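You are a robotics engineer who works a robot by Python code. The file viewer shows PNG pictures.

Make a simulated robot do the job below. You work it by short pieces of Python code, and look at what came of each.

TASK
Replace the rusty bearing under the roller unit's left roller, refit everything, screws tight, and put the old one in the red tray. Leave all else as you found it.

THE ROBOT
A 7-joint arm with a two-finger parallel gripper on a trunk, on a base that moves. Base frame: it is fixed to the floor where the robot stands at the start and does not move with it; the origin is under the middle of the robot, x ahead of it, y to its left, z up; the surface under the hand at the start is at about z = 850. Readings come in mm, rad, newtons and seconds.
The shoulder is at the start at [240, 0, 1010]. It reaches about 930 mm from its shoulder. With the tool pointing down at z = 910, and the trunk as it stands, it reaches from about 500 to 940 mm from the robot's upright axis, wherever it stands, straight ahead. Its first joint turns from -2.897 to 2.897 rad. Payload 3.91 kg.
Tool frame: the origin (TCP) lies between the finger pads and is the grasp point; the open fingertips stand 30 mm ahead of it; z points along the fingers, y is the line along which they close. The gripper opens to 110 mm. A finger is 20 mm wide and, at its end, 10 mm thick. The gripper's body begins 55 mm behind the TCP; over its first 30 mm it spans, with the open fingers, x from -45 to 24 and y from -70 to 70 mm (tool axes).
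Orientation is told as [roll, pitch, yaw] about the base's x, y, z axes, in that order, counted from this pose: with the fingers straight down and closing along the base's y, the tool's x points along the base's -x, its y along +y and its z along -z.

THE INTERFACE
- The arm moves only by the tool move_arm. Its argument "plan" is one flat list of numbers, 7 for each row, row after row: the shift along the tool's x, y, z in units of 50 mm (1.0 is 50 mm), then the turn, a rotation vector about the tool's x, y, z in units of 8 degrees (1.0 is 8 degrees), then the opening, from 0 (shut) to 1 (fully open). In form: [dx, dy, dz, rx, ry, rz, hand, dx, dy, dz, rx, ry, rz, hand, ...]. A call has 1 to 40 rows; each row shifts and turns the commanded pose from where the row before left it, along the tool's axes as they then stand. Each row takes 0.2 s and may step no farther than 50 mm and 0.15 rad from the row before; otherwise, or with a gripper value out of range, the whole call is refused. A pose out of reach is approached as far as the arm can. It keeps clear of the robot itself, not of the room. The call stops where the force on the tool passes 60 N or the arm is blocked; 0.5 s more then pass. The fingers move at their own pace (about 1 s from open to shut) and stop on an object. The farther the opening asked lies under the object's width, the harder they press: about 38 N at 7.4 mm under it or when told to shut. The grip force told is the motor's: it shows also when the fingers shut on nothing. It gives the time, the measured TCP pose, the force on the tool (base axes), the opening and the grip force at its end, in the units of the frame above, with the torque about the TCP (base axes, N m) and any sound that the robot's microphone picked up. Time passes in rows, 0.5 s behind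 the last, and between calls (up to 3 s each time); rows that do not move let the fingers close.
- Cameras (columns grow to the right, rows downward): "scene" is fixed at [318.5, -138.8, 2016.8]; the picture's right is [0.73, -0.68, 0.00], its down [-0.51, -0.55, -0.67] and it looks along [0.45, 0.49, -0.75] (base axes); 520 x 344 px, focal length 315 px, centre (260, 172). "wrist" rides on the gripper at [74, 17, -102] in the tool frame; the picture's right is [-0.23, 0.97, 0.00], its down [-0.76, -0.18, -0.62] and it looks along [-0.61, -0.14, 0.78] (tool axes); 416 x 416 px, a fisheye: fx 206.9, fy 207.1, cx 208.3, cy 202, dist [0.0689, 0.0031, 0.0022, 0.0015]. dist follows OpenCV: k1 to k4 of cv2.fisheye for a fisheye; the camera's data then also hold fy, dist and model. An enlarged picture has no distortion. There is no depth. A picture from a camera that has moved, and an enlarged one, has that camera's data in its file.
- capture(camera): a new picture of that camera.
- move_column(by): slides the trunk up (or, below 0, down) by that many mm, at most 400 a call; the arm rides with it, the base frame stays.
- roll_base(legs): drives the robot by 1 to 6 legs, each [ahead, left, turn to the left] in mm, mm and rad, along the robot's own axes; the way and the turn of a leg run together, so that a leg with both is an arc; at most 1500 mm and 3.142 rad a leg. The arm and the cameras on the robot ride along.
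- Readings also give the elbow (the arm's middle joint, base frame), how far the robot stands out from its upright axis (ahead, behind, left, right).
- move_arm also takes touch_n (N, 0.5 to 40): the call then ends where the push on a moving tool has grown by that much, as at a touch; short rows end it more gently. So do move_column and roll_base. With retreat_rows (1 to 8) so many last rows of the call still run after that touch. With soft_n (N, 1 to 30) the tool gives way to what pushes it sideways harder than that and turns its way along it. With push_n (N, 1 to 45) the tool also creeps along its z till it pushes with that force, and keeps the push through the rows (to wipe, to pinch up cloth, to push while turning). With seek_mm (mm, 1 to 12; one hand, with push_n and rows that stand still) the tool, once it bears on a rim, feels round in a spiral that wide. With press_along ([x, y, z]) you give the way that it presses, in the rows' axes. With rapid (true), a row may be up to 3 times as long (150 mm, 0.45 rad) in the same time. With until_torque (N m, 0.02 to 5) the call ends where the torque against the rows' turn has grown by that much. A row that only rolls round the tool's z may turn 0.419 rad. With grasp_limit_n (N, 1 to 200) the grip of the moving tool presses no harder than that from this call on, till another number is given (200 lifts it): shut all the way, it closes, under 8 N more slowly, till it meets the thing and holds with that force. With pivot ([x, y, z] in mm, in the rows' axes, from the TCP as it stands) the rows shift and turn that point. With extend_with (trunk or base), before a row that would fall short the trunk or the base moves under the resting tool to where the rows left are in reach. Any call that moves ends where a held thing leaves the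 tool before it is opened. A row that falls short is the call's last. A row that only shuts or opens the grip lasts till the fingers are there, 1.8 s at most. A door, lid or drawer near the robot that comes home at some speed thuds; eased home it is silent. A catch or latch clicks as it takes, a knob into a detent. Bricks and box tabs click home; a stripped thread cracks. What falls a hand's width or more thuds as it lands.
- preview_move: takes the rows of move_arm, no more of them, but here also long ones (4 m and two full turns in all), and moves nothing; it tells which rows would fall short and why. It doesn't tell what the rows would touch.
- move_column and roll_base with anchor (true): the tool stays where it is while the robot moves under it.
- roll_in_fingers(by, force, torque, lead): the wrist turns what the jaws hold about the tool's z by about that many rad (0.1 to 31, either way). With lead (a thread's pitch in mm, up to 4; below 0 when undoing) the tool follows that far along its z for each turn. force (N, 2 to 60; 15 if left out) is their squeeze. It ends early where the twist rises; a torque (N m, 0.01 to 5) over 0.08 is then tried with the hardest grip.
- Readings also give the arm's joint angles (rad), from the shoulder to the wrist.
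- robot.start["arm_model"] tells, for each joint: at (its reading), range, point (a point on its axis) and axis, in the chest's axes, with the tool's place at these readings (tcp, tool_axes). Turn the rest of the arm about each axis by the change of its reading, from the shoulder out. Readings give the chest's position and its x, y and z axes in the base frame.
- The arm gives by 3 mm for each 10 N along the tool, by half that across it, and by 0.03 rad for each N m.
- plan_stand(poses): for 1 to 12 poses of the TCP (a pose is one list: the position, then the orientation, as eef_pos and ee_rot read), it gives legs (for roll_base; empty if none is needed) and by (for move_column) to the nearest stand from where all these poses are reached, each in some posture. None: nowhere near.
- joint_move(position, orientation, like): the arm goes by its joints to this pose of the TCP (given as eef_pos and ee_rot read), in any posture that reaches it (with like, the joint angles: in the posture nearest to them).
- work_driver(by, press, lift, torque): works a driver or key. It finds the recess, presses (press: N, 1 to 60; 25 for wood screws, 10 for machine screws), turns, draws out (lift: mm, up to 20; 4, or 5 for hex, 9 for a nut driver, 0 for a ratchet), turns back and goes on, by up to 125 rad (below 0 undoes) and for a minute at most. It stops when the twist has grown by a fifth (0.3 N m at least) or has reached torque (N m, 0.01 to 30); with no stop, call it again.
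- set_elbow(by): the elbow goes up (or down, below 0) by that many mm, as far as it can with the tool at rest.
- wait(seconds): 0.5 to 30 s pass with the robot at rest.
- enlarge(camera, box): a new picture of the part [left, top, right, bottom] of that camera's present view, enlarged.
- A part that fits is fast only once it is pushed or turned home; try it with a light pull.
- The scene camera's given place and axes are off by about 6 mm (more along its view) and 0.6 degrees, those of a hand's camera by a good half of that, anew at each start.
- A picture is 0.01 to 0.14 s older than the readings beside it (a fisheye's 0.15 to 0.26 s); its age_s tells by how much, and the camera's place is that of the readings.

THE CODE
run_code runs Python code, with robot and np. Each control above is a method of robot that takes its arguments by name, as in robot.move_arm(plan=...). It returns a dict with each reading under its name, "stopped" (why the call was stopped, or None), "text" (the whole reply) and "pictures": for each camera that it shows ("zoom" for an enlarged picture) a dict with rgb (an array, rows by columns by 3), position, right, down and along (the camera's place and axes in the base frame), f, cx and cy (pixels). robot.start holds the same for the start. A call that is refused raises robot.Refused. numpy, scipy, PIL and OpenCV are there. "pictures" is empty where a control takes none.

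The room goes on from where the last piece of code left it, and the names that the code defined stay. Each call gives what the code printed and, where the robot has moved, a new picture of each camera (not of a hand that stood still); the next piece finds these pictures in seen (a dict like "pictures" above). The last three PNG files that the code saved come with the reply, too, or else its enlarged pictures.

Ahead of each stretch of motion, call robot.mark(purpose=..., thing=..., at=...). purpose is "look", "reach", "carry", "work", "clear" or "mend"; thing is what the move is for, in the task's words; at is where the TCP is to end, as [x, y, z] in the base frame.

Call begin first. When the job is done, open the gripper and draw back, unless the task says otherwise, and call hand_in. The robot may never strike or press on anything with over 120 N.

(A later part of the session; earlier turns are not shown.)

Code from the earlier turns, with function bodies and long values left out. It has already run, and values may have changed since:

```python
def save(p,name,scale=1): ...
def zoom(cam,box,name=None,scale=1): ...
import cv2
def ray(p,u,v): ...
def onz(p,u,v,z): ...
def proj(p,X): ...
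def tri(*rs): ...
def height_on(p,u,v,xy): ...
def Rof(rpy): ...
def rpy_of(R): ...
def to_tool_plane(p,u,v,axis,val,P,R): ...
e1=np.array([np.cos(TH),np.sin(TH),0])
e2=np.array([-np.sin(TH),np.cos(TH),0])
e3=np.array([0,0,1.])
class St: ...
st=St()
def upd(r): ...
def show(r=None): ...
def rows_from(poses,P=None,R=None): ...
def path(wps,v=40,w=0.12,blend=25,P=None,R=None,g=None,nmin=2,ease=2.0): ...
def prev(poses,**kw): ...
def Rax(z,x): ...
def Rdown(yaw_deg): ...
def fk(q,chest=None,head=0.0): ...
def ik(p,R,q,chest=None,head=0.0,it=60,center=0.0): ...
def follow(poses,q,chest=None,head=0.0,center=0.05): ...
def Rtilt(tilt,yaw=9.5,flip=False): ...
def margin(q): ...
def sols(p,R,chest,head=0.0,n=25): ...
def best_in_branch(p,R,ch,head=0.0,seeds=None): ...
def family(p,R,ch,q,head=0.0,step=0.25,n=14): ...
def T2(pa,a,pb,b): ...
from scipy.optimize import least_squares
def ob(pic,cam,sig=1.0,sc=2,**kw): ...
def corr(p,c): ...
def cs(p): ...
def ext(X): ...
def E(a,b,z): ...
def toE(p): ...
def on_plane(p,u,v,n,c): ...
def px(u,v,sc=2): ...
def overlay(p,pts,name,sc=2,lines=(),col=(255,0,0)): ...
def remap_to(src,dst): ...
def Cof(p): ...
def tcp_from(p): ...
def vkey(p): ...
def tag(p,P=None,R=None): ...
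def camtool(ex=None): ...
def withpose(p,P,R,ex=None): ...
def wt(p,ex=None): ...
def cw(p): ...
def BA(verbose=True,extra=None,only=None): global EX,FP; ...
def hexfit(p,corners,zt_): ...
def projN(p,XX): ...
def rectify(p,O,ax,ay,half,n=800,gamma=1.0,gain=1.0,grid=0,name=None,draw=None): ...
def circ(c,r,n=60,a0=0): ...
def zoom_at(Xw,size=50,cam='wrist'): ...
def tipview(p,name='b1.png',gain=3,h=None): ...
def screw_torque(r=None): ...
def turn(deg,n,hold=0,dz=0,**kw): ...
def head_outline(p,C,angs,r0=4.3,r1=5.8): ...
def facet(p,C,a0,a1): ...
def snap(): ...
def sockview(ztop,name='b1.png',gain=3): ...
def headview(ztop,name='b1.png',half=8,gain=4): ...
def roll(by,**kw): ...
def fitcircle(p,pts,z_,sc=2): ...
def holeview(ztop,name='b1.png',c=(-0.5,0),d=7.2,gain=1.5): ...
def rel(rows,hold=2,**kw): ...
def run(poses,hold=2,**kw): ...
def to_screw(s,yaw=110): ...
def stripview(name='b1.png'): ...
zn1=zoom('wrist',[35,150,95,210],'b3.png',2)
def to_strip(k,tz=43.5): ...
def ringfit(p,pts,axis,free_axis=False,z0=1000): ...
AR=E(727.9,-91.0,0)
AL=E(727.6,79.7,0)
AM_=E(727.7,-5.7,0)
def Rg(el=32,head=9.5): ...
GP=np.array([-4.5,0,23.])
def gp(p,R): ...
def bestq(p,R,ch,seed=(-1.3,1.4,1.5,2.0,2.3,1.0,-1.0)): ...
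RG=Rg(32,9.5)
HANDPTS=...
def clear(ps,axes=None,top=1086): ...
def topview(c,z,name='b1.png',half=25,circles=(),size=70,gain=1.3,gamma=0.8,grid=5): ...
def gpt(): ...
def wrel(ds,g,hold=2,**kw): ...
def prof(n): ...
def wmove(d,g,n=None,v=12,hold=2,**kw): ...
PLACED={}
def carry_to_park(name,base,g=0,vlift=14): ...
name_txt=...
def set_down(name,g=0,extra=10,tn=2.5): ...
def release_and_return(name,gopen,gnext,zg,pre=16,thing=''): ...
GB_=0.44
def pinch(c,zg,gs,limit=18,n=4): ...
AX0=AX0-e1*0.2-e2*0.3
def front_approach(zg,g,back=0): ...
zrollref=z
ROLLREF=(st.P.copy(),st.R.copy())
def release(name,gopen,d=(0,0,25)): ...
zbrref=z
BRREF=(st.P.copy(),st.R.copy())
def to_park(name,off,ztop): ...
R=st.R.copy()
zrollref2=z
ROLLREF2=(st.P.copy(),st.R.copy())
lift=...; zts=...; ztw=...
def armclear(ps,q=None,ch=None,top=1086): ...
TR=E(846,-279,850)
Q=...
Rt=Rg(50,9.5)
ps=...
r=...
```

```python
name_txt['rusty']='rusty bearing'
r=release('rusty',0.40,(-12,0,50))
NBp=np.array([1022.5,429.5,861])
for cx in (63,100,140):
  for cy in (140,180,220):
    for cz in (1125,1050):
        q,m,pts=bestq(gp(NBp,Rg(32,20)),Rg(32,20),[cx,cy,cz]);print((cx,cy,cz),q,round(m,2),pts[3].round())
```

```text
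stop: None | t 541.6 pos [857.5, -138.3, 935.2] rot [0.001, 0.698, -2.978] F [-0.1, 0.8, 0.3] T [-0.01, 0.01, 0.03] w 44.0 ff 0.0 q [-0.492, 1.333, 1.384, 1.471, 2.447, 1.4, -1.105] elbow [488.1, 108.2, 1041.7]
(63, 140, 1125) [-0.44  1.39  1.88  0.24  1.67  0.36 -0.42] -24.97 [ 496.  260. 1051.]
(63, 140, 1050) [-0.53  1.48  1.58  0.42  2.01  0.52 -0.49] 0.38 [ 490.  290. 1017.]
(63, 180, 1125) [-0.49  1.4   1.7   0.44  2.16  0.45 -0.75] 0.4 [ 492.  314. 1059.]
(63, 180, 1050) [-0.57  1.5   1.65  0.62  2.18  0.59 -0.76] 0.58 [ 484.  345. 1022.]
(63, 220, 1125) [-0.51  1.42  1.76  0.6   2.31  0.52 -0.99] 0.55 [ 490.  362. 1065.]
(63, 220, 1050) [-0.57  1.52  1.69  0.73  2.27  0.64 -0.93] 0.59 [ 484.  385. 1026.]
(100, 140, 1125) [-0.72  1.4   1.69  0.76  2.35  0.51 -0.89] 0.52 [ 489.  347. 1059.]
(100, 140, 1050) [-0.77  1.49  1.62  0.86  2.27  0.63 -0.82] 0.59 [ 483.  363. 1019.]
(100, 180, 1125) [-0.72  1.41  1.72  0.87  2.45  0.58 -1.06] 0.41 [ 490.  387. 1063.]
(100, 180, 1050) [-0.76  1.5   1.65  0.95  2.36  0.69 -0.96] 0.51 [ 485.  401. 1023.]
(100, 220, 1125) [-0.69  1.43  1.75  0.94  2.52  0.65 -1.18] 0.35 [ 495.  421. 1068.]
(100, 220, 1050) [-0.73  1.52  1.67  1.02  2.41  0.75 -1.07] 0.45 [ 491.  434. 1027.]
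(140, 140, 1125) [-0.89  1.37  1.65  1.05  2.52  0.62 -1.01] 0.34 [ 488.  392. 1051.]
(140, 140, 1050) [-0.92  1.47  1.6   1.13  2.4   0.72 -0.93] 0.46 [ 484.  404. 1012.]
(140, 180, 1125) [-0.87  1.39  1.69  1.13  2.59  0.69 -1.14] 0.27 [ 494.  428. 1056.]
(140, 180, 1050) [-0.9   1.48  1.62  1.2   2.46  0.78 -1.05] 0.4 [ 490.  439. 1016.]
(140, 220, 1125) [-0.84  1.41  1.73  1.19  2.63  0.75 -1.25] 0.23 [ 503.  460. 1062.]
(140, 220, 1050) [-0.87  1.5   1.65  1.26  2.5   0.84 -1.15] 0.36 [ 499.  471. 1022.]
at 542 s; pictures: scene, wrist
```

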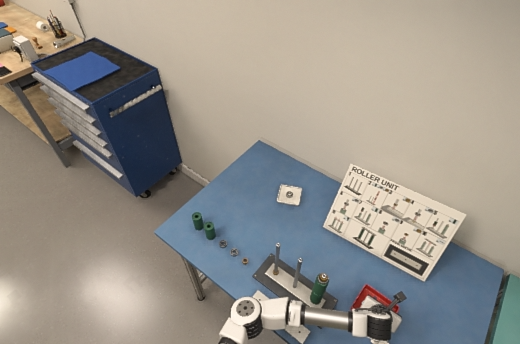

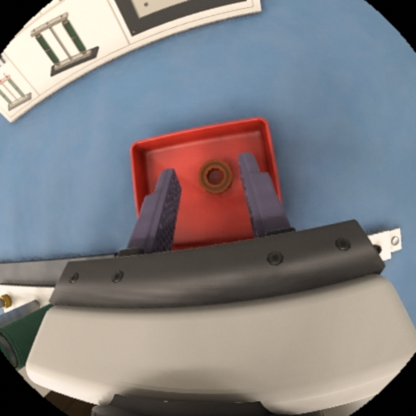

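```python
RN=Rg(32,20)
NBp=np.array([1022.5,429.5,864])
robot.mark(purpose='reach',thing='new bearing',at=[float(x) for x in gp(NBp,RN)])
ps=path([(gp(E(810,-250,1120),Rg(40,12)),Rg(40,12),GB_),(gp(E(815,-10,1140),RN),RN,GB_)],v=38,blend=70,ease=2)
print(clear(ps),armclear(ps));r=prev(ps)
q=armclear(ps)[1];sh=np.array([37,180,0.]);ch=list(np.array(st.r['chest position'])+sh)
hN=np.array([np.cos(np.radians(20)),np.sin(np.radians(20)),0])
ps2=path([(gp(NBp-hN*30+e3*130,RN),RN,GB_),(gp(NBp+e3*22,RN),RN,GB_)],P=ps[-1][0]+sh,R=RN,v=36,blend=50)
print(armclear(ps2,q,ch))
for uv in [(128,345),(430,195),(755,535),(485,648)]: print(toE(onz(cw(zn1),*px(*uv),858)))
```

```text
[95, 92, 88, 84, 78, 72, 64, 57, 56, 58, 58, 60, 60, 60] ([110, 112, 121, 136, 153, 160, 154, 140, 123, 115, 115, 118, 117, 117], array([-1.06,  1.53,  1.16,  1.84,  2.39,  1.46, -1.  ]), np.float64(0.0), np.float64(0.42), array([ 369.34,  269.33, 1120.13]))
every row is in reach
([135, 135, 134, 134, 131, 136, 142, 147, 149, 147, 145, 144], array([-0.74,  1.3 ,  1.36,  0.85,  2.52,  0.67, -0.74]), np.float64(0.0), np.float64(0.34), array([ 481.96,  361.  , 1031.69]))
[1136.66  227.12  858.  ]
[1049.19  186.49  858.  ]
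[1010.15  275.54  858.  ]
[1093.99  315.04  858.  ]
at 542 s; pictures: scene, wrist
```

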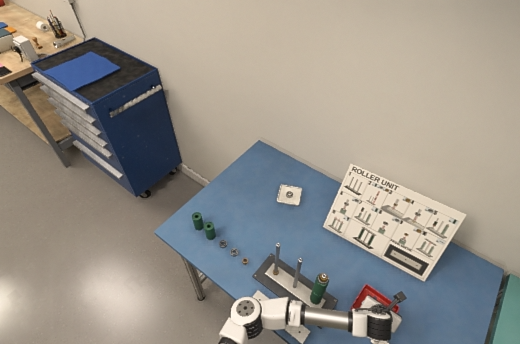

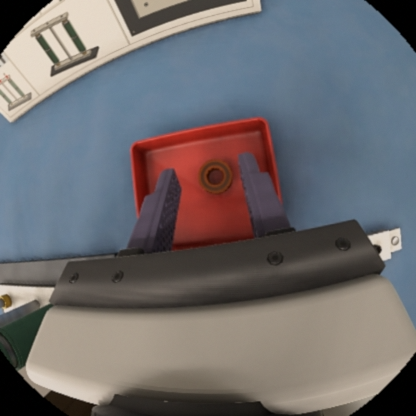

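```python
r=run(ps,hold=0)
BASE0=list(st.r['robot x, y, heading']);CH0=np.array(st.r['chest position'])
r=upd(robot.roll_base(legs=[[37,180,0]]));show(r);print(r['robot x, y, heading'],r['chest position'])
ps2=path([(gp(NBp-hN*30+e3*130,RN),RN,GB_),(gp(NBp+e3*22,RN),RN,GB_)],v=36,blend=50,ease=2.5)
pv=prev(ps2);print(armclear(ps2))
if 'every row' in pv['text'] and not r['stopped']:
    r=run(ps2);snap();p=topview(NBp,864,circles=(14,32));print(gpt());z=zoom('wrist',[110,90,310,260],'b2.png',2)
```

```text
stop: None | t 544.9 pos [788.9, 117.4, 1155.7] rot [0.002, 1.008, -2.792] F [0.2, -0.2, 0.1] T [0.03, -0.02, 0.0] w 48.0 ff 0.1 q [-1.04, 1.497, 1.136, 1.843, 2.41, 1.48, -0.977] elbow [372.4, 266.3, 1109.5]
stop: None | t 547.2 pos [826.0, 296.1, 1155.9] rot [0.002, 1.008, -2.792] F [-0.1, -0.1, -0.3] T [0.0, -0.03, 0.0] w 48.0 ff 0.0 q [-1.04, 1.497, 1.136, 1.841, 2.41, 1.482, -0.977] elbow [409.9, 444.8, 1110.2]
[-39.8, 147.2, -0.005] [100.6, 151.1, 1122.1]
every row is in reach
([134, 134, 133, 134, 130, 132, 137, 144, 147, 148, 145, 144, 143], array([-0.73,  1.29,  1.33,  0.84,  2.54,  0.68, -0.72]), np.float64(0.0), np.float64(0.32), array([ 481.83,  358.63, 1028.87]))
stop: None | t 550.2 pos [1007.2, 425.5, 902.4] rot [0.0, 1.008, -2.793] F [0.3, -0.1, 1.0] T [0.0, -0.02, 0.01] w 48.0 ff 0.1 q [-0.723, 1.269, 1.278, 0.824, 2.55, 0.681, -0.681] elbow [484.1, 355.5, 1023.4]
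[1023.5   431.19  886.82]
at 550 s; pictures: scene, wrist, b1.png, b2.png
```

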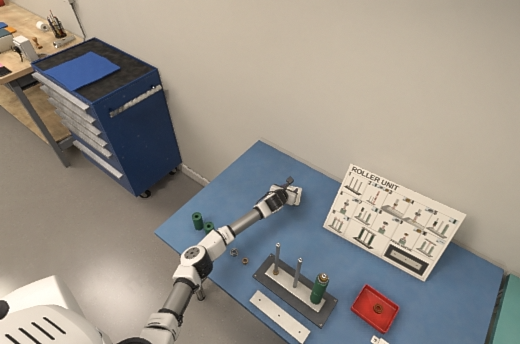

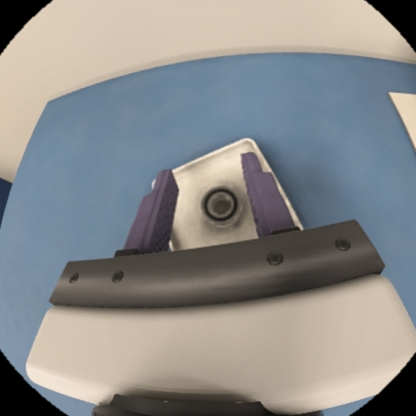

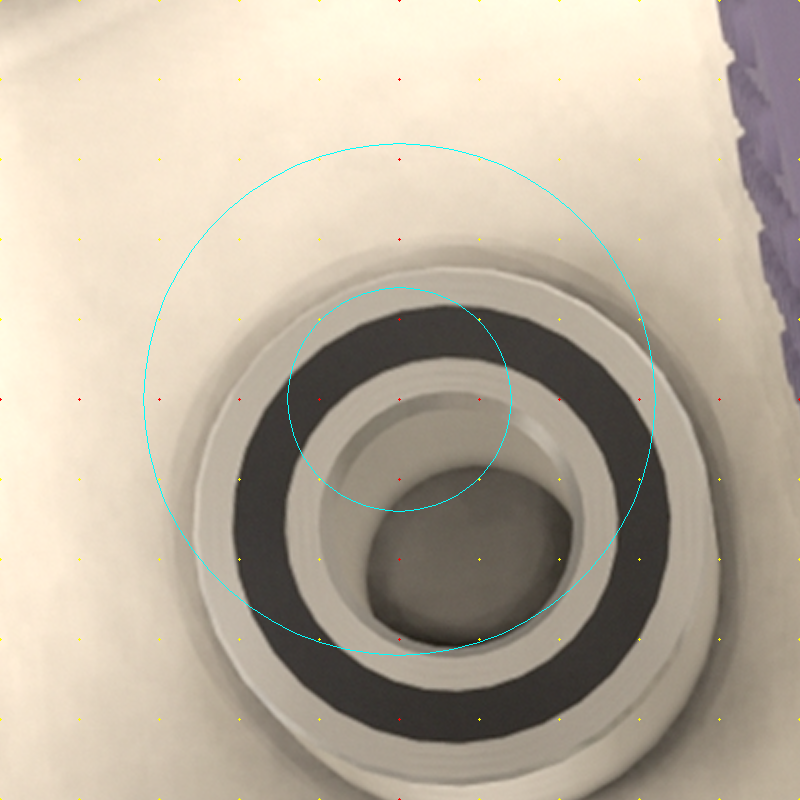

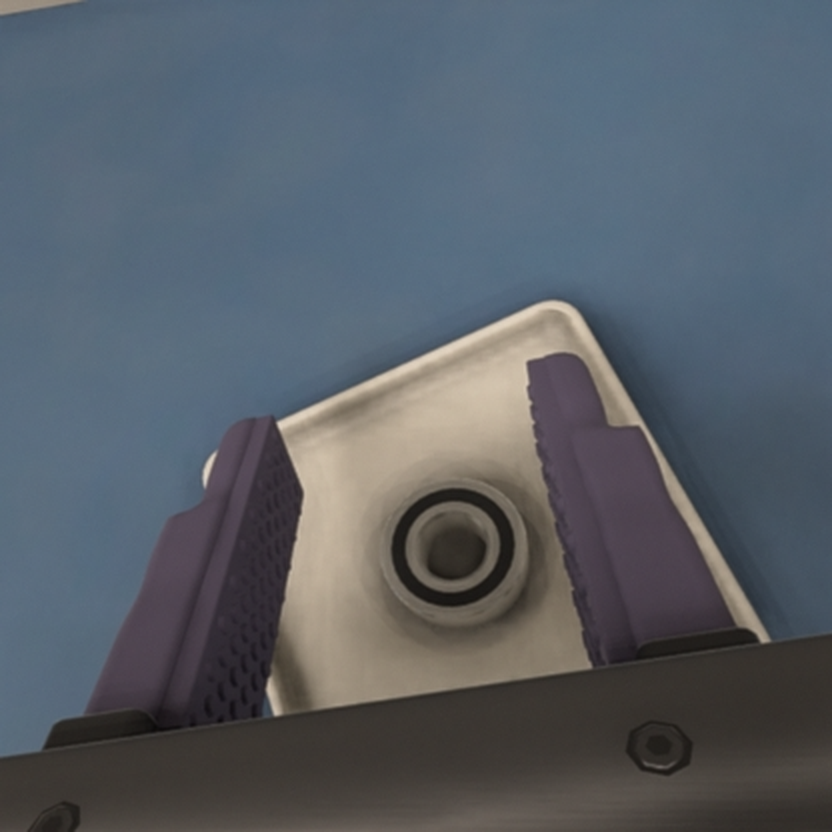

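```python
c=NBp-e1*8.2-e2*3.5
d=toE(np.array([c[0],c[1],864.2])-gpt());print(d)
steps=[d*np.array([.35,.35,.12]),d*np.array([.45,.45,.28]),d*np.array([.2,.2,.3]),d*np.array([0,0,.2]),d*np.array([0,0,.1])]
r=wrel(steps,[GB_,GB_,GB_,.40,.40],hold=1,touch_n=4);snap();print(gpt())
r=rel([(0,0,0,0,0,0,0)]*2,hold=5,grasp_limit_n=25);snap();print(gpt(),r.get('mean force'));z=zoom('wrist',[150,110,270,230],'b2.png',2)
```

```text
[ -9.46  -5.01 -22.62]
stop: None | t 552.3 pos [997.7, 418.0, 881.2] rot [-0.002, 1.013, -2.793] F [0.4, 0.0, -0.5] T [0.01, -0.01, -0.01] w 44.0 ff 0.1 q [-0.749, 1.223, 1.292, 0.883, 2.62, 0.684, -0.738] elbow [471.6, 360.9, 1007.1]
[1014.09  424.49  865.16]
stop: None | t 554.7 pos [997.7, 418.0, 881.2] rot [-0.002, 1.013, -2.793] F [-0.9, 0.5, 1.2] T [-0.03, 0.01, 0.02] w 31.2 ff 21.5 q [-0.749, 1.223, 1.292, 0.883, 2.62, 0.684, -0.738] elbow [471.6, 360.9, 1007.1]
[1014.09  424.49  865.16] [-0.07, 0.09, 0.05]
at 555 s; pictures: scene, wrist, b2.png
```

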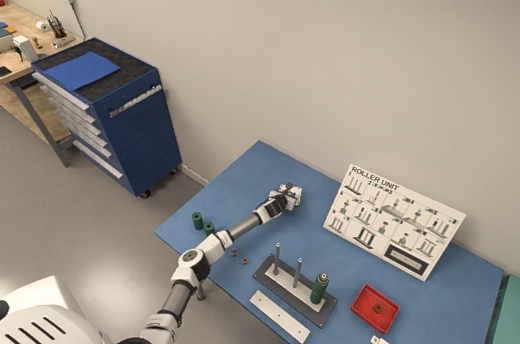

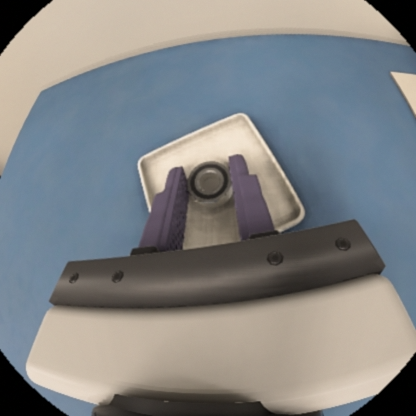

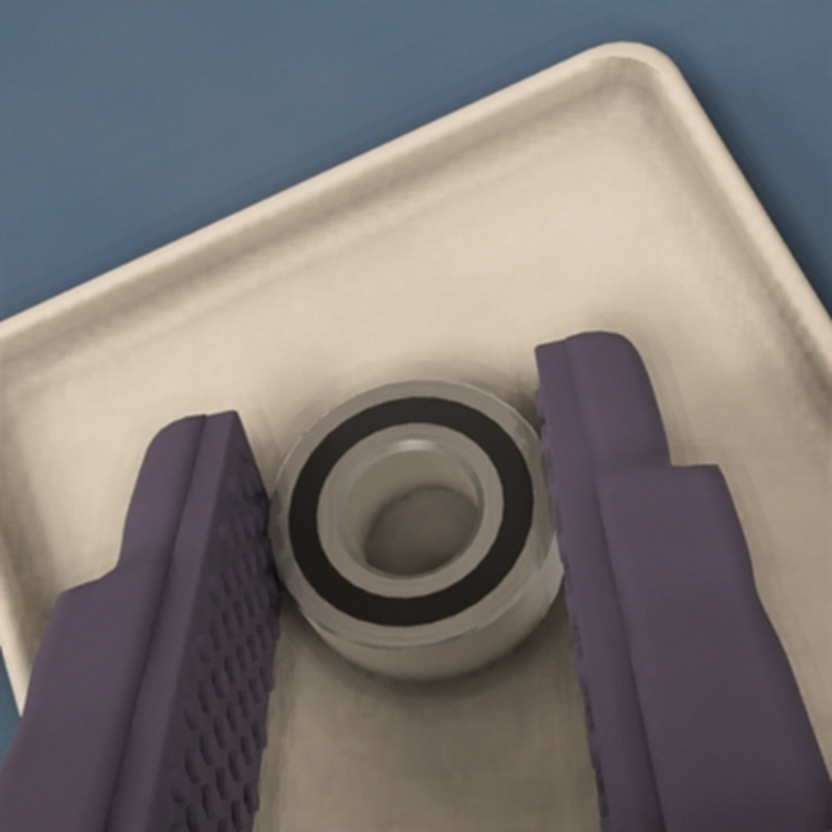

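```python
def bearing_in_tool(p,n_tool,D=27.0,thr=45):
    g=p['rgb'].astype(np.float32).mean(2);pt=wt(p);c0=proj(pt,GP)
    m=(cv2.GaussianBlur(g,(0,0),0.7)<thr).astype(np.uint8)
    cs_,hi=cv2.findContours(m,cv2.RETR_CCOMP,cv2.CHAIN_APPROX_NONE);best=None
    for c,h in zip(cs_,hi[0]):
        if h[3]!=-1 or h[2]==-1 or len(c)<100: continue
        c=c[:,0].astype(float);dd=np.linalg.norm(c.mean(0)-c0)
        if best is None or dd<best[0]: best=(dd,c)
    c=best[1];n=n_tool/np.linalg.norm(n_tool);a=np.cross([0,1,0],n);a/=np.linalg.norm(a);b=np.cross(n,a)
    cc=c.mean(0);c=c+0.5*(c-cc)/np.linalg.norm(c-cc,axis=1)[:,None]
    Q=np.array([on_plane(pt,u,v,n,GP@n) for u,v in c[::3]]);q=np.c_[Q@a,Q@b];s=np.linalg.lstsq(np.c_[2*q,np.ones(len(q))],(q**2).sum(1),rcond=None)[0]
    d=2*np.sqrt(s[2]+s[:2]@s[:2]);C=a*s[0]+b*s[1]+n*(GP@n);rms=np.std(np.linalg.norm(q-s[:2],axis=1))
    C=pt['position']+(C-pt['position'])*D/d
    return C,d,rms
NT=st.R.T@e3
BC,d_,rms=bearing_in_tool(z,NT);print('new bearing top centre in tool',BC,d_,rms,'rel gp (world)',toE(st.R@(BC-GP)))
print('ref mid bearing',bearing_in_tool(zbrref,BRREF[1].T@e3),toE(BRREF[0]+BRREF[1]@bearing_in_tool(zbrref,BRREF[1].T@e3)[0]))
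robot.mark(purpose='carry',thing='new bearing onto the left shaft',at=[float(x) for x in gp(AX0+e3*896,RG)])
R=st.R.copy();sh=np.array(st.r['chest position'])-CH0;sh[2]=0;print(sh)
lift=[(st.P+e3*3,R,0),(st.P+e3*12,R,0)]
ps=lift+path([(st.P+e3*120-hN*40,RN,0),(gp(AX0+sh+e3*1118,RG),RG,0)],P=st.P+e3*12,R=R,v=36,blend=60,ease=2)
print(armclear(ps));pv=prev(ps)
```

```text
new bearing top centre in tool [-11.53  -2.14  35.98] 24.580165345398644 1.2412758920922486 rel gp (world) [  6.76   3.45 -12.84]
Traceback (most recent call last):
  File "code117", line 18, in <module>
    print('ref mid bearing',bearing_in_tool(zbrref,BRREF[1].T@e3),toE(BRREF[0]+BRREF[1]@bearing_in_tool(zbrref,BRREF[1].T@e3)[0]))
                            ~~~~~~~~~~~~~~~^^^^^^^^^^^^^^^^^^^^^^
  File "code117", line 10, in bearing_in_tool
    c=best[1];n=n_tool/np.linalg.norm(n_tool);a=np.cross([0,1,0],n);a/=np.linalg.norm(a);b=np.cross(n,a)
      ~~~~^^^
TypeError: 'NoneType' object is not subscriptable
at 555 s; pictures: none, as the robot has not moved
```

```python
def edge_circle(p,C,n,r0,dr=2.5,sign=1,angs=None,it=3):
    n=n/np.linalg.norm(n);a=np.cross([0,1,0],n);a/=np.linalg.norm(a);b=np.cross(n,a);C=np.array(C,float)
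    g=cv2.GaussianBlur(p['rgb'].astype(np.float32).mean(2),(0,0),0.8)
    angs=np.radians(np.arange(0,360,5)) if angs is None else np.radians(angs)
    for k in range(it):
        rs=np.linspace(r0-dr,r0+dr,81);dirs=np.cos(angs)[:,None]*a+np.sin(angs)[:,None]*b
        u,v=projN(p,C+rs[None,:,None]*dirs[:,None,:]);I=cv2.remap(g,u.astype(np.float32),v.astype(np.float32),cv2.INTER_CUBIC)
        G_=sign*np.gradient(I,axis=1);j=G_.argmax(1);w=G_.max(1);q=rs[j][:,None]*np.c_[np.cos(angs),np.sin(angs)]
        ok=w>0.3*np.median(w)
        s=least_squares(lambda x:np.linalg.norm(q[ok]-x[:2],axis=1)-x[2],[0,0,r0],loss='cauchy',f_scale=0.1)
        C=C+a*s.x[0]+b*s.x[1];r0=s.x[2];dr=max(1.0,dr*0.6)
    return C,2*r0,float(np.median(np.abs(s.fun)))
def bearing_in_tool(p,n,D=27.0,C0=None):
    pt=wt(p);C,d,e=edge_circle(pt,GP if C0 is None else C0,n,13.5)
    return pt['position']+(C-pt['position'])*D/d,round(d,2),round(e,3)
NT=st.R.T@e3
BC,d_,rms=bearing_in_tool(z,NT);print('new bearing top centre in tool',BC,d_,rms,'rel gp (world)',toE(st.R@(BC-GP)))
b_=bearing_in_tool(zbrref,BRREF[1].T@e3);print('ref mid bearing',b_,toE(BRREF[0]+BRREF[1]@b_[0]))
robot.mark(purpose='carry',thing='new bearing onto the left shaft',at=[float(x) for x in gp(AX0+e3*896,RG)])
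R=st.R.copy();sh=np.array(st.r['chest position'])-CH0;sh[2]=0;print(sh)
lift=[(st.P+e3*3,R,0),(st.P+e3*12,R,0)]
ps=lift+path([(st.P+e3*120-hN*40,RN,0),(gp(AX0+sh+e3*1118,RG),RG,0)],P=st.P+e3*12,R=R,v=36,blend=60,ease=2)
print(armclear(ps));pv=prev(ps)
```

```text
new bearing top centre in tool [-2.76 -0.09 22.45] 27.37 0.053 rel gp (world) [0.43 0.17 1.77]
ref mid bearing (array([-5.55, -0.09, 22.92]), np.float64(26.83), 0.049) [ 726.78   79.84 1108.24]
[ 36.6 179.7   0. ]
([140, 141, 143, 144, 144, 141, 140, 142, 147, 153, 157, 162, 170, 177, 180], array([-1.45,  1.38,  1.11,  2.1 ,  2.18,  1.29, -0.7 ]), np.float64(0.0), np.float64(0.25), array([ 274.42,  501.58, 1070.09]))
every row is in reach
at 555 s; pictures: scene, wrist
```

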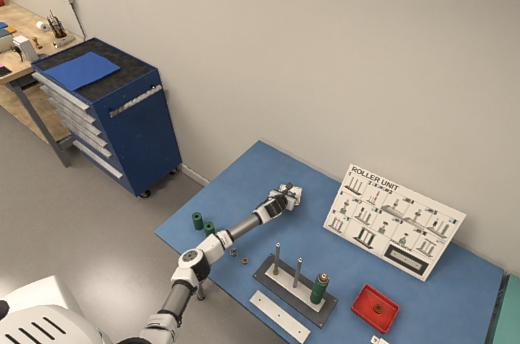

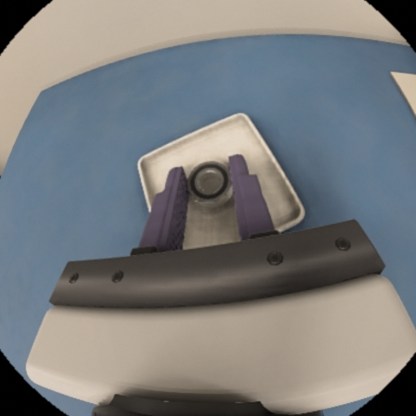

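```python
r=run(ps,hold=0)
if not r['stopped']:
    r=upd(robot.roll_base(legs=[[-36.6,-179.7,0]]));show(r);print(r['robot x, y, heading'],r['chest position'])
    r=upd(robot.wait(seconds=0.5));snap();print(toE(gpt()),np.degrees(rpy_of(st.R)))
    z=zoom('wrist',[150,110,270,230],'b2.png',2);print(bearing_in_tool(z,NT));zm=zoom_at(AM_+e3*1085,50);save(zm,'b1.png',2);zr=zoom_at(AR+e3*1085,50);save(zr,'b3.png',2)
```

```text
stop: None | t 558.2 pos [722.3, 374.6, 1131.7] rot [0.0, 1.017, -2.978] F [-1.3, 0.1, -0.2] T [0.0, 0.0, 0.01] w 30.5 ff 20.8 q [-1.449, 1.363, 1.103, 2.107, 2.194, 1.299, -0.7] elbow [270.4, 499.3, 1062.5]
stop: None | t 560.3 pos [686.4, 194.9, 1131.6] rot [0.0, 1.017, -2.978] F [-0.4, 1.2, 0.4] T [-0.01, 0.01, -0.06] w 30.5 ff 20.5 q [-1.449, 1.363, 1.103, 2.105, 2.194, 1.297, -0.7] elbow [238.6, 320.4, 1063.5]
[-74.4, -27.1, -0.002] [63.6, -27.6, 1121.9]
[ 726.3    77.09 1116.22] [   0.04   58.23 -170.62]
(array([-2.75, -0.07, 22.4 ]), np.float64(27.38), 0.051)
at 561 s; pictures: scene, wrist, b2.png, b1.png, b3.png
```

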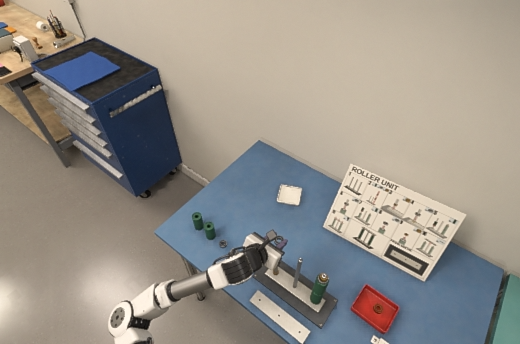

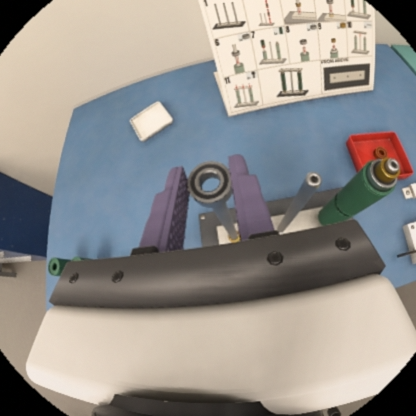

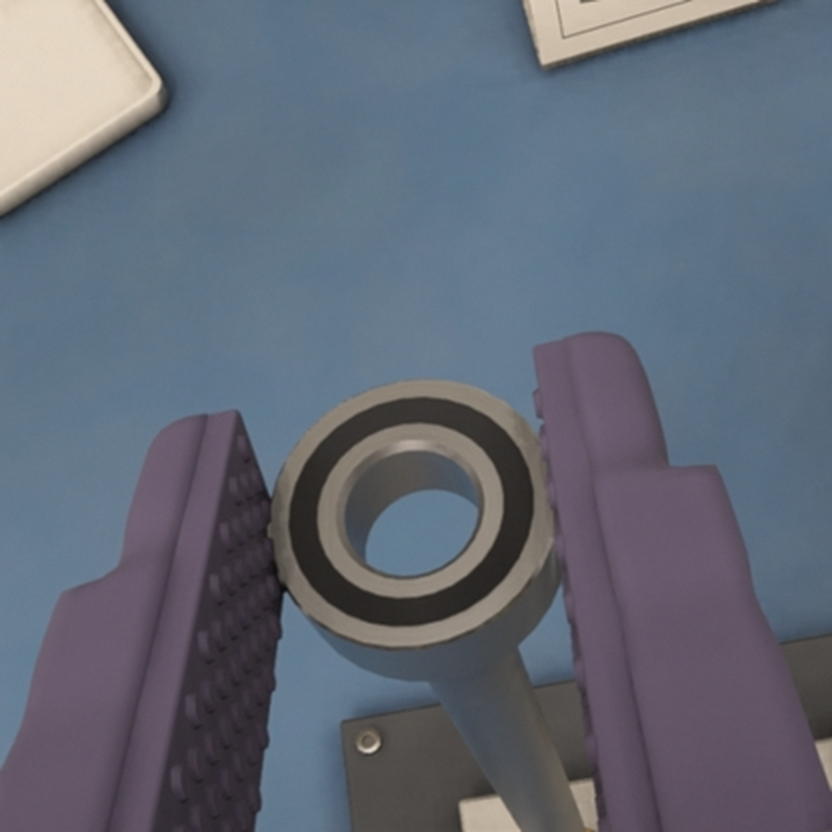

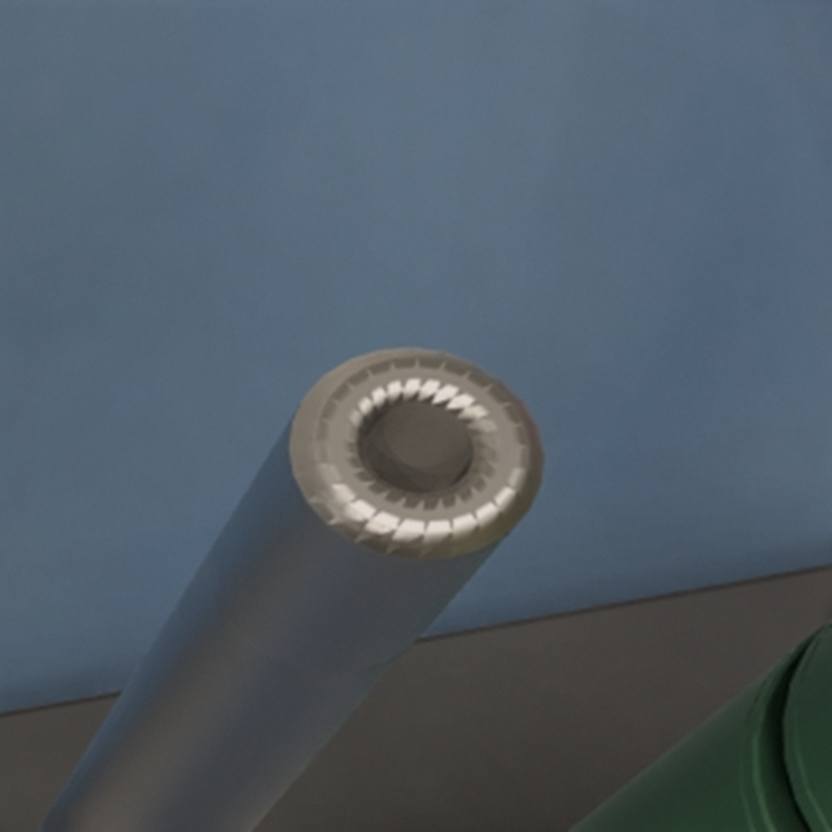

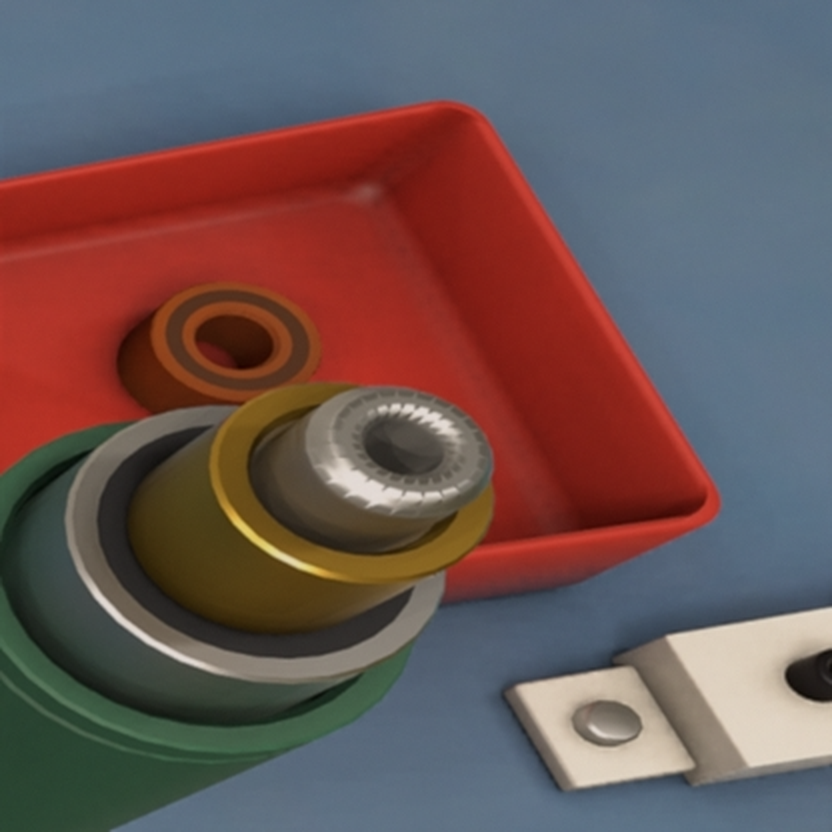

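```python
for z_ in (1083,1084,1085,1086):
    m_=onz(cw(zm),*px(416,446),z_);r_=onz(cw(zr),*px(405,443),z_);print(z_,toE(m_),toE(r_),round(np.linalg.norm(m_-r_),2),'left',toE(2*m_-r_))
print('bearing top',toE(st.P+st.R@BC))
a_=ray(cw(z),*px(470,745));b_=ray(cw(z),*px(547,720))
for o,d in (a_,b_):
    n=np.cross(d,e3);n/=np.linalg.norm(n);print('silhouette dist to AX0',(AX0-o)@n,'n',toE(n))
```

```text
1083 [ 727.78   -8.11 1083.  ] [ 728.03  -95.42 1083.  ] 87.31 left [ 727.53   79.21 1083.  ]
1084 [ 727.39   -7.69 1084.  ] [ 727.64  -94.47 1084.  ] 86.78 left [ 727.14   79.09 1084.  ]
1085 [ 726.99   -7.28 1085.  ] [ 727.24  -93.52 1085.  ] 86.24 left [ 726.75   78.97 1085.  ]
1086 [ 726.6    -6.86 1086.  ] [ 726.85  -92.57 1086.  ] 85.71 left [ 726.35   78.85 1086.  ]
bearing top [ 726.74   77.18 1117.99]
silhouette dist to AX0 5.285124351760737 n [ 0.37 -0.93  0.  ]
silhouette dist to AX0 -8.698450308639634 n [ 0.17 -0.98  0.  ]
at 561 s; pictures: none, as the robot has not moved
```

```python
r=wrel([(0.1,0.6,-3.5),(0.1,0.6,-6),(0,0.3,-5.5),(0,0,-3)],0,touch_n=3);snap()
def boreview(BC,name='b1.png',h=12,ztop=1084.5):
    p=zoom('wrist',[180,155,240,215]);C=st.P+st.R@BC;print('ring top',toE(C),'gap to shaft top %.1f'%(C[2]-h-ztop))
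    rectify(cw(p),[C[0],C[1],ztop],-e2,e1,14,gain=1.4,gamma=0.8,grid=2,name=name,draw=[circ((0,0),7),circ((0,0),5.2),circ((0,0),2.9)]);return p
p=boreview(BC)
```

```text
stop: None | t 562.2 pos [686.4, 195.4, 1114.4] rot [0.0, 1.017, -2.978] F [1.1, 0.9, 0.0] T [-0.01, 0.01, -0.01] w 30.5 ff 20.5 q [-1.463, 1.33, 1.136, 2.119, 2.229, 1.279, -0.696] elbow [235.5, 321.0, 1051.3]
ring top [ 726.44   79.47 1100.87] gap to shaft top 4.4
at 562 s; pictures: scene, wrist, b1.png
```

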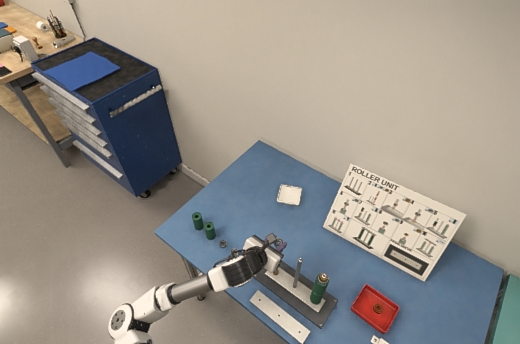

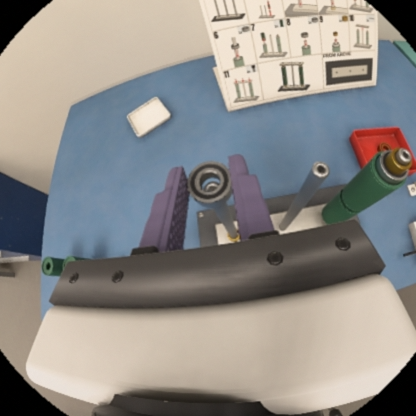

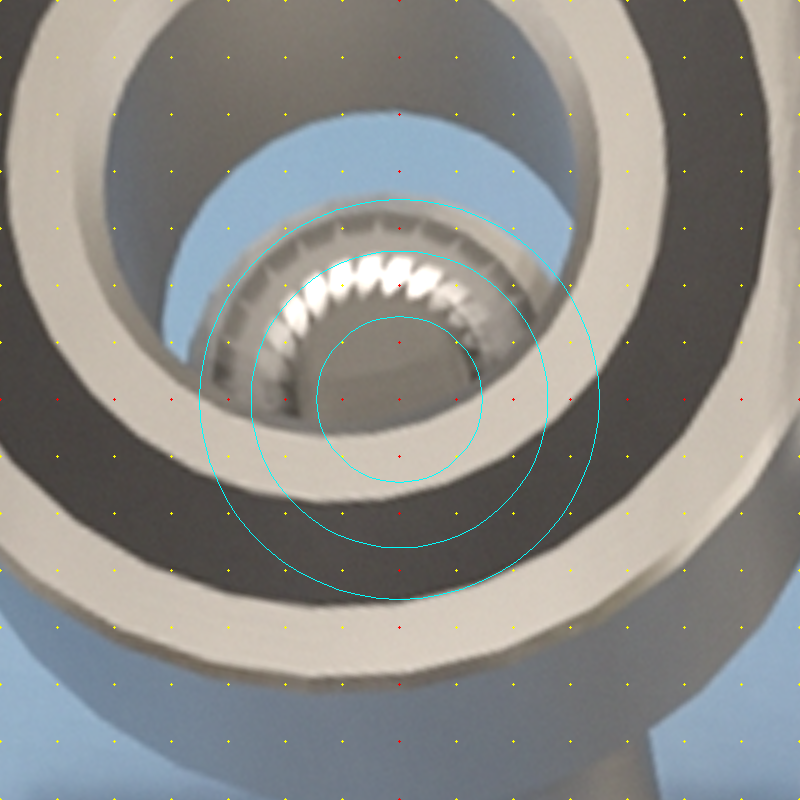

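```python
r=wrel([(0.3,0.3,-1.5),(0.2,0.2,-2)]+[(0,0,-3)]*6,0,touch_n=6,hold=2);snap();C=st.P+st.R@BC;print(toE(C),r.get('mean force'))
z=zoom('wrist',[150,110,270,230],'b2.png',2)
```

```text
stop: None | t 564.5 pos [687.6, 196.0, 1091.8] rot [0.0, 1.019, -2.978] F [-0.4, 0.3, -0.9] T [0.01, 0.03, -0.02] w 30.5 ff 20.3 q [-1.48, 1.29, 1.178, 2.135, 2.272, 1.258, -0.695] elbow [229.5, 313.5, 1035.4]
[ 727.38   79.93 1078.18] [0.09, -0.26, -0.14]
at 564 s; pictures: scene, wrist, b2.png
```

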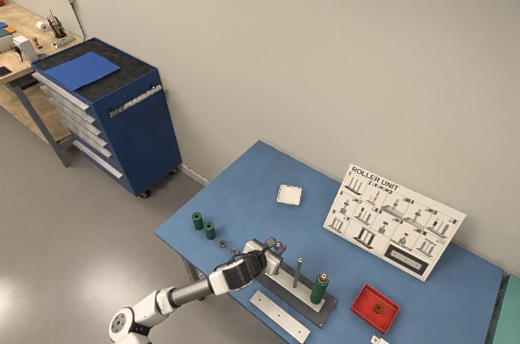

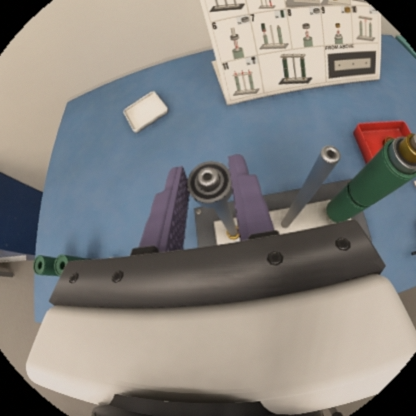

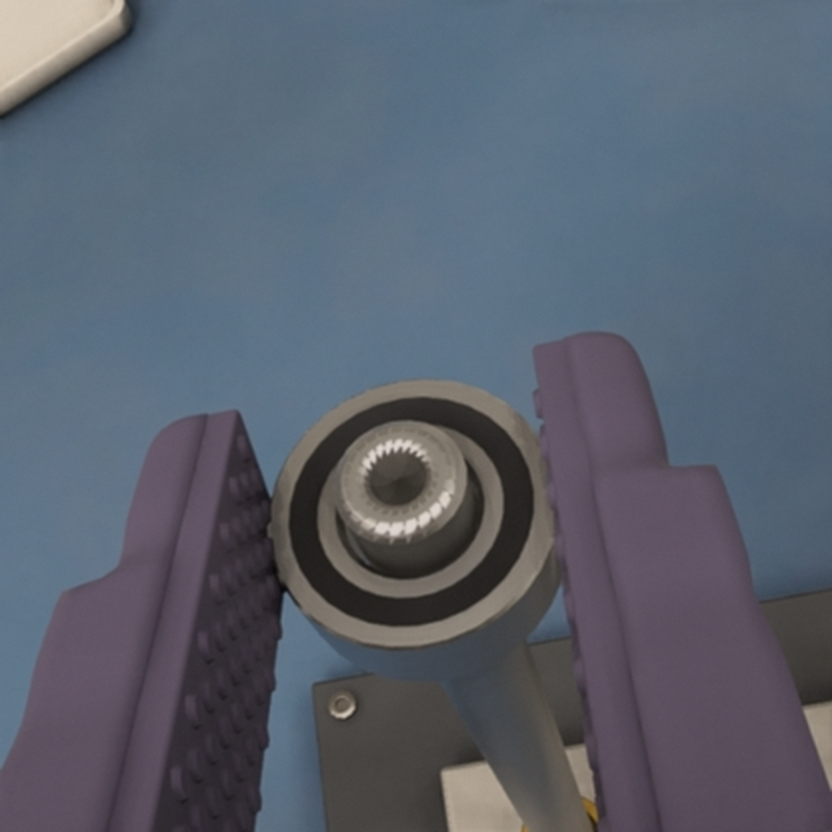

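```python
def slide_down(ztop_target,BC,g=0,v=18,stop=8,extra=13,tn=5):
    C=st.P+st.R@BC;R=st.R.copy()
    ps=path([(st.P+e3*(ztop_target+stop-C[2]),R,g)],v=v,ease=2);pv=prev(ps)
    if 'every row' not in pv['text']: return None
    r=run(ps,hold=0)
    if r['stopped']: return r
    r=wrel([(0,0,-extra/6)]*6,g,hold=1,touch_n=tn);snap();print('top at',toE(st.P+st.R@BC),r.get('mean force'));return r
r=slide_down(896,BC)
z=zoom('wrist',[150,110,270,230],'b2.png',2);print(bearing_in_tool(z,NT),BC)
```

```text
every row is in reach
stop: None | t 567.2 pos [687.8, 195.7, 918.0] rot [0.002, 1.017, -2.978] F [-2.3, -2.1, 0.9] T [-0.01, 0.05, -0.04] w 30.5 ff 20.6 q [-1.623, 0.99, 1.524, 2.119, 2.621, 1.033, -0.632] elbow [184.2, 276.1, 926.6]
stop: stopped in row 6: the force on the tool changed by as much as was asked; the commanded pose now lies on the row's line, as far along as the tool got | t 569.0 pos [685.1, 194.9, 909.6] rot [0.002, 1.017, -2.978] F [-2.3, -2.6, 1.5] T [-0.02, -0.04, -0.04] w 30.5 ff 20.5 q [-1.63, 0.986, 1.543, 2.112, 2.634, 1.016, -0.637] elbow [182.2, 275.5, 924.2]
top at [726.32  79.86 895.95] None
(array([-2.91, -0.1 , 22.73]), np.float64(27.31), 0.047) [-2.76 -0.09 22.45]
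at 569 s; pictures: scene, wrist, b2.png
```

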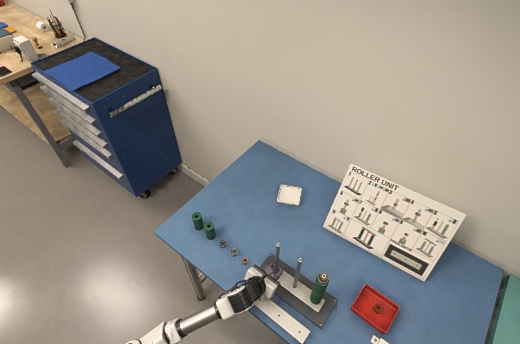

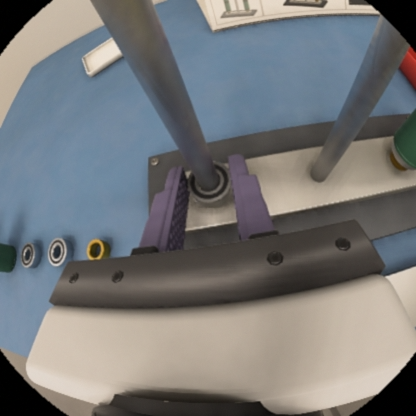

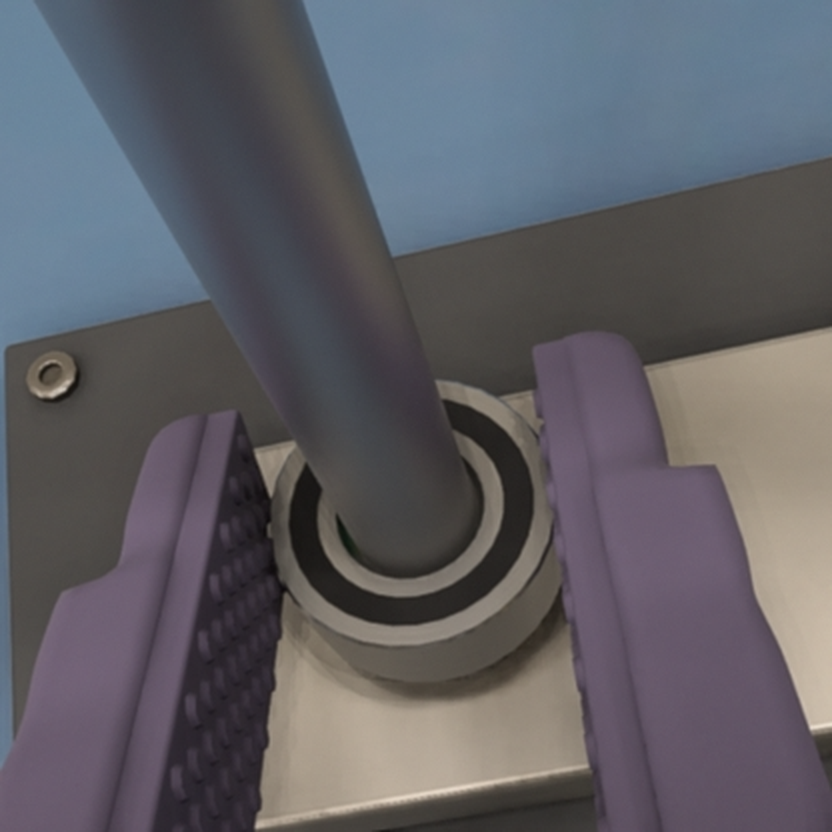

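```python
name_txt['new']='new bearing'
r=release('new',GB_,(-48,0,32))
def placed_gp(name): return PLACED[name][0]+PLACED[name][1]@GP
T_=toE(placed_gp('rollL'));print(T_)
robot.mark(purpose='reach',thing='lower roller',at=[float(x) for x in PLACED['rollL'][0]])
ps=path([(gp(E(648,200,942),RG),RG,.47),(gp(E(645,T_[1],941),RG),RG,.47),(gp(E(*T_),RG),RG,.47)],v=34,blend=20,ease=2.5)
print([np.round(toE(p+R@GP)).tolist() for p,R,g in ps]);pv=prev(ps)
if 'every row' in pv['text']:
    r=run(ps);snap();p=topview(E(*T_),930,circles=(17,34,40),half=30,size=90);print(toE(gpt()))
```

```text
stop: None | t 571.2 pos [639.7, 188.4, 941.6] rot [0.005, 1.017, -2.977] F [0.4, 0.7, 1.3] T [0.0, -0.01, -0.01] w 48.5 ff 0.0 q [-1.744, 1.005, 1.539, 2.278, 2.58, 1.098, -0.637] elbow [145.1, 278.7, 929.0]
[700.22 460.23 906.16]
[[677.0, 87.0, 927.0], [673.0, 105.0, 929.0], [665.0, 133.0, 933.0], [657.0, 167.0, 937.0], [649.0, 200.0, 941.0], [648.0, 235.0, 942.0], [647.0, 269.0, 942.0], [647.0, 304.0, 942.0], [646.0, 339.0, 941.0], [646.0, 374.0, 941.0], [646.0, 408.0, 941.0], [645.0, 443.0, 941.0], [660.0, 460.0, 932.0], [682.0, 460.0, 918.0], [695.0, 460.0, 909.0], [700.0, 460.0, 906.0]]
every row is in reach
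stop: None | t 574.9 pos [596.1, 566.4, 923.5] rot [-0.011, 1.01, -2.98] F [0.7, 0.4, -0.4] T [-0.02, -0.01, 0.02] w 52.3 ff 0.0 q [-1.737, 1.22, 1.314, 1.225, 1.491, 0.771, 0.602] elbow [137.6, 311.4, 1009.3]
[698.96 460.72 907.89]
at 575 s; pictures: scene, wrist, b1.png
```

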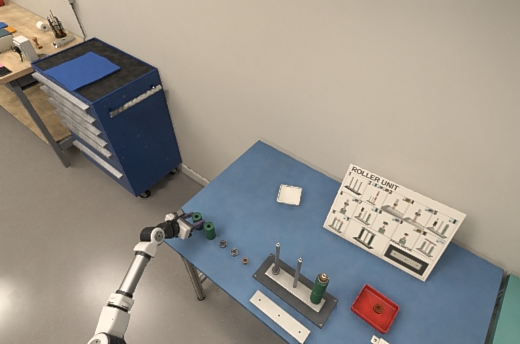

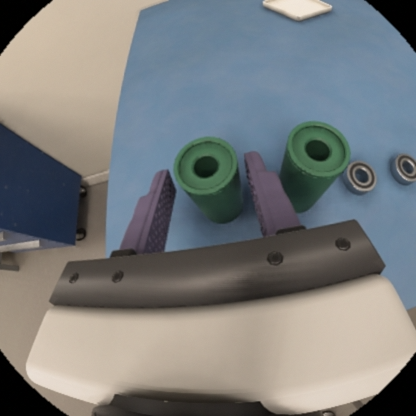

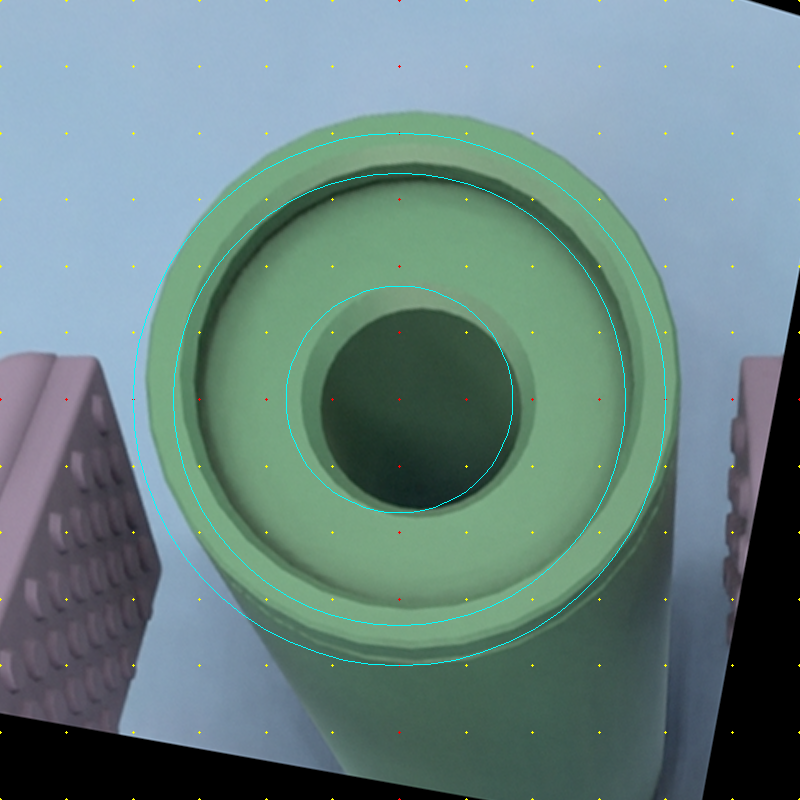

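```python
def settle_on(c,gs,limit,n=3):
    R=st.R;Pn=gp(c,RG);ps=path([(Pn,RG,gs)],nmin=n,v=8,ease=1)
    ps=[(p,R_,gs) for p,R_,g in ps]+[(Pn,RG,0)]*2
    r=run(ps,hold=5,grasp_limit_n=limit);snap();print(toE(gpt()),'y-axis tilt %.2f deg'%np.degrees(st.R[2,1]),r.get('mean force'));return r
print('y-axis tilt %.2f'%np.degrees(st.R[2,1]))
r=settle_on(E(701.6,459.2,906.2),.42,28)
NT=st.R.T@e3
def roller_in_tool(p,n,D=40.0):
    pt=wt(p);C,d,e=edge_circle(pt,GP+n*24,n,20,sign=1,angs=np.arange(-70,71,4)+180,dr=2.5)
    return C,d,e
z=zoom('wrist',[150,120,260,230],'b2.png',2)
for ref,RR in ((z,st.R),(zrollref,ROLLREF[1]),(zrollref2,ROLLREF2[1])):
    n=RR.T@e3;pt=wt(ref);C,d,e=edge_circle(pt,GP+n*24,n,7.9,sign=1,dr=2.0);print(C,d,e,toE(RR@(C-GP)))
```

```text
y-axis tilt -0.33
stop: None | t 578.0 pos [599.1, 565.5, 920.4] rot [0.0, 1.017, -2.972] F [0.0, -0.5, -0.9] T [0.02, 0.01, -0.01] w 39.4 ff 21.9 q [-1.731, 1.215, 1.312, 1.22, 1.485, 0.768, 0.606] elbow [143.6, 313.3, 1005.6]
[701.34 459.28 906.32] y-axis tilt 0.00 deg [0.24, -0.06, 0.03]
[14.5  -0.11  8.09] 16.566405778044437 0.11798157607737902 [-2.69  0.1  24.  ]
[14.    0.53  7.35] 14.978999668752827 0.06536532567909115 [-3.37 -0.5  24.  ]
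[14.49  0.38  8.11] 15.071907332659572 0.06427440273383977 [-2.53 -0.36 24.  ]
at 578 s; pictures: scene, wrist, b2.png
```

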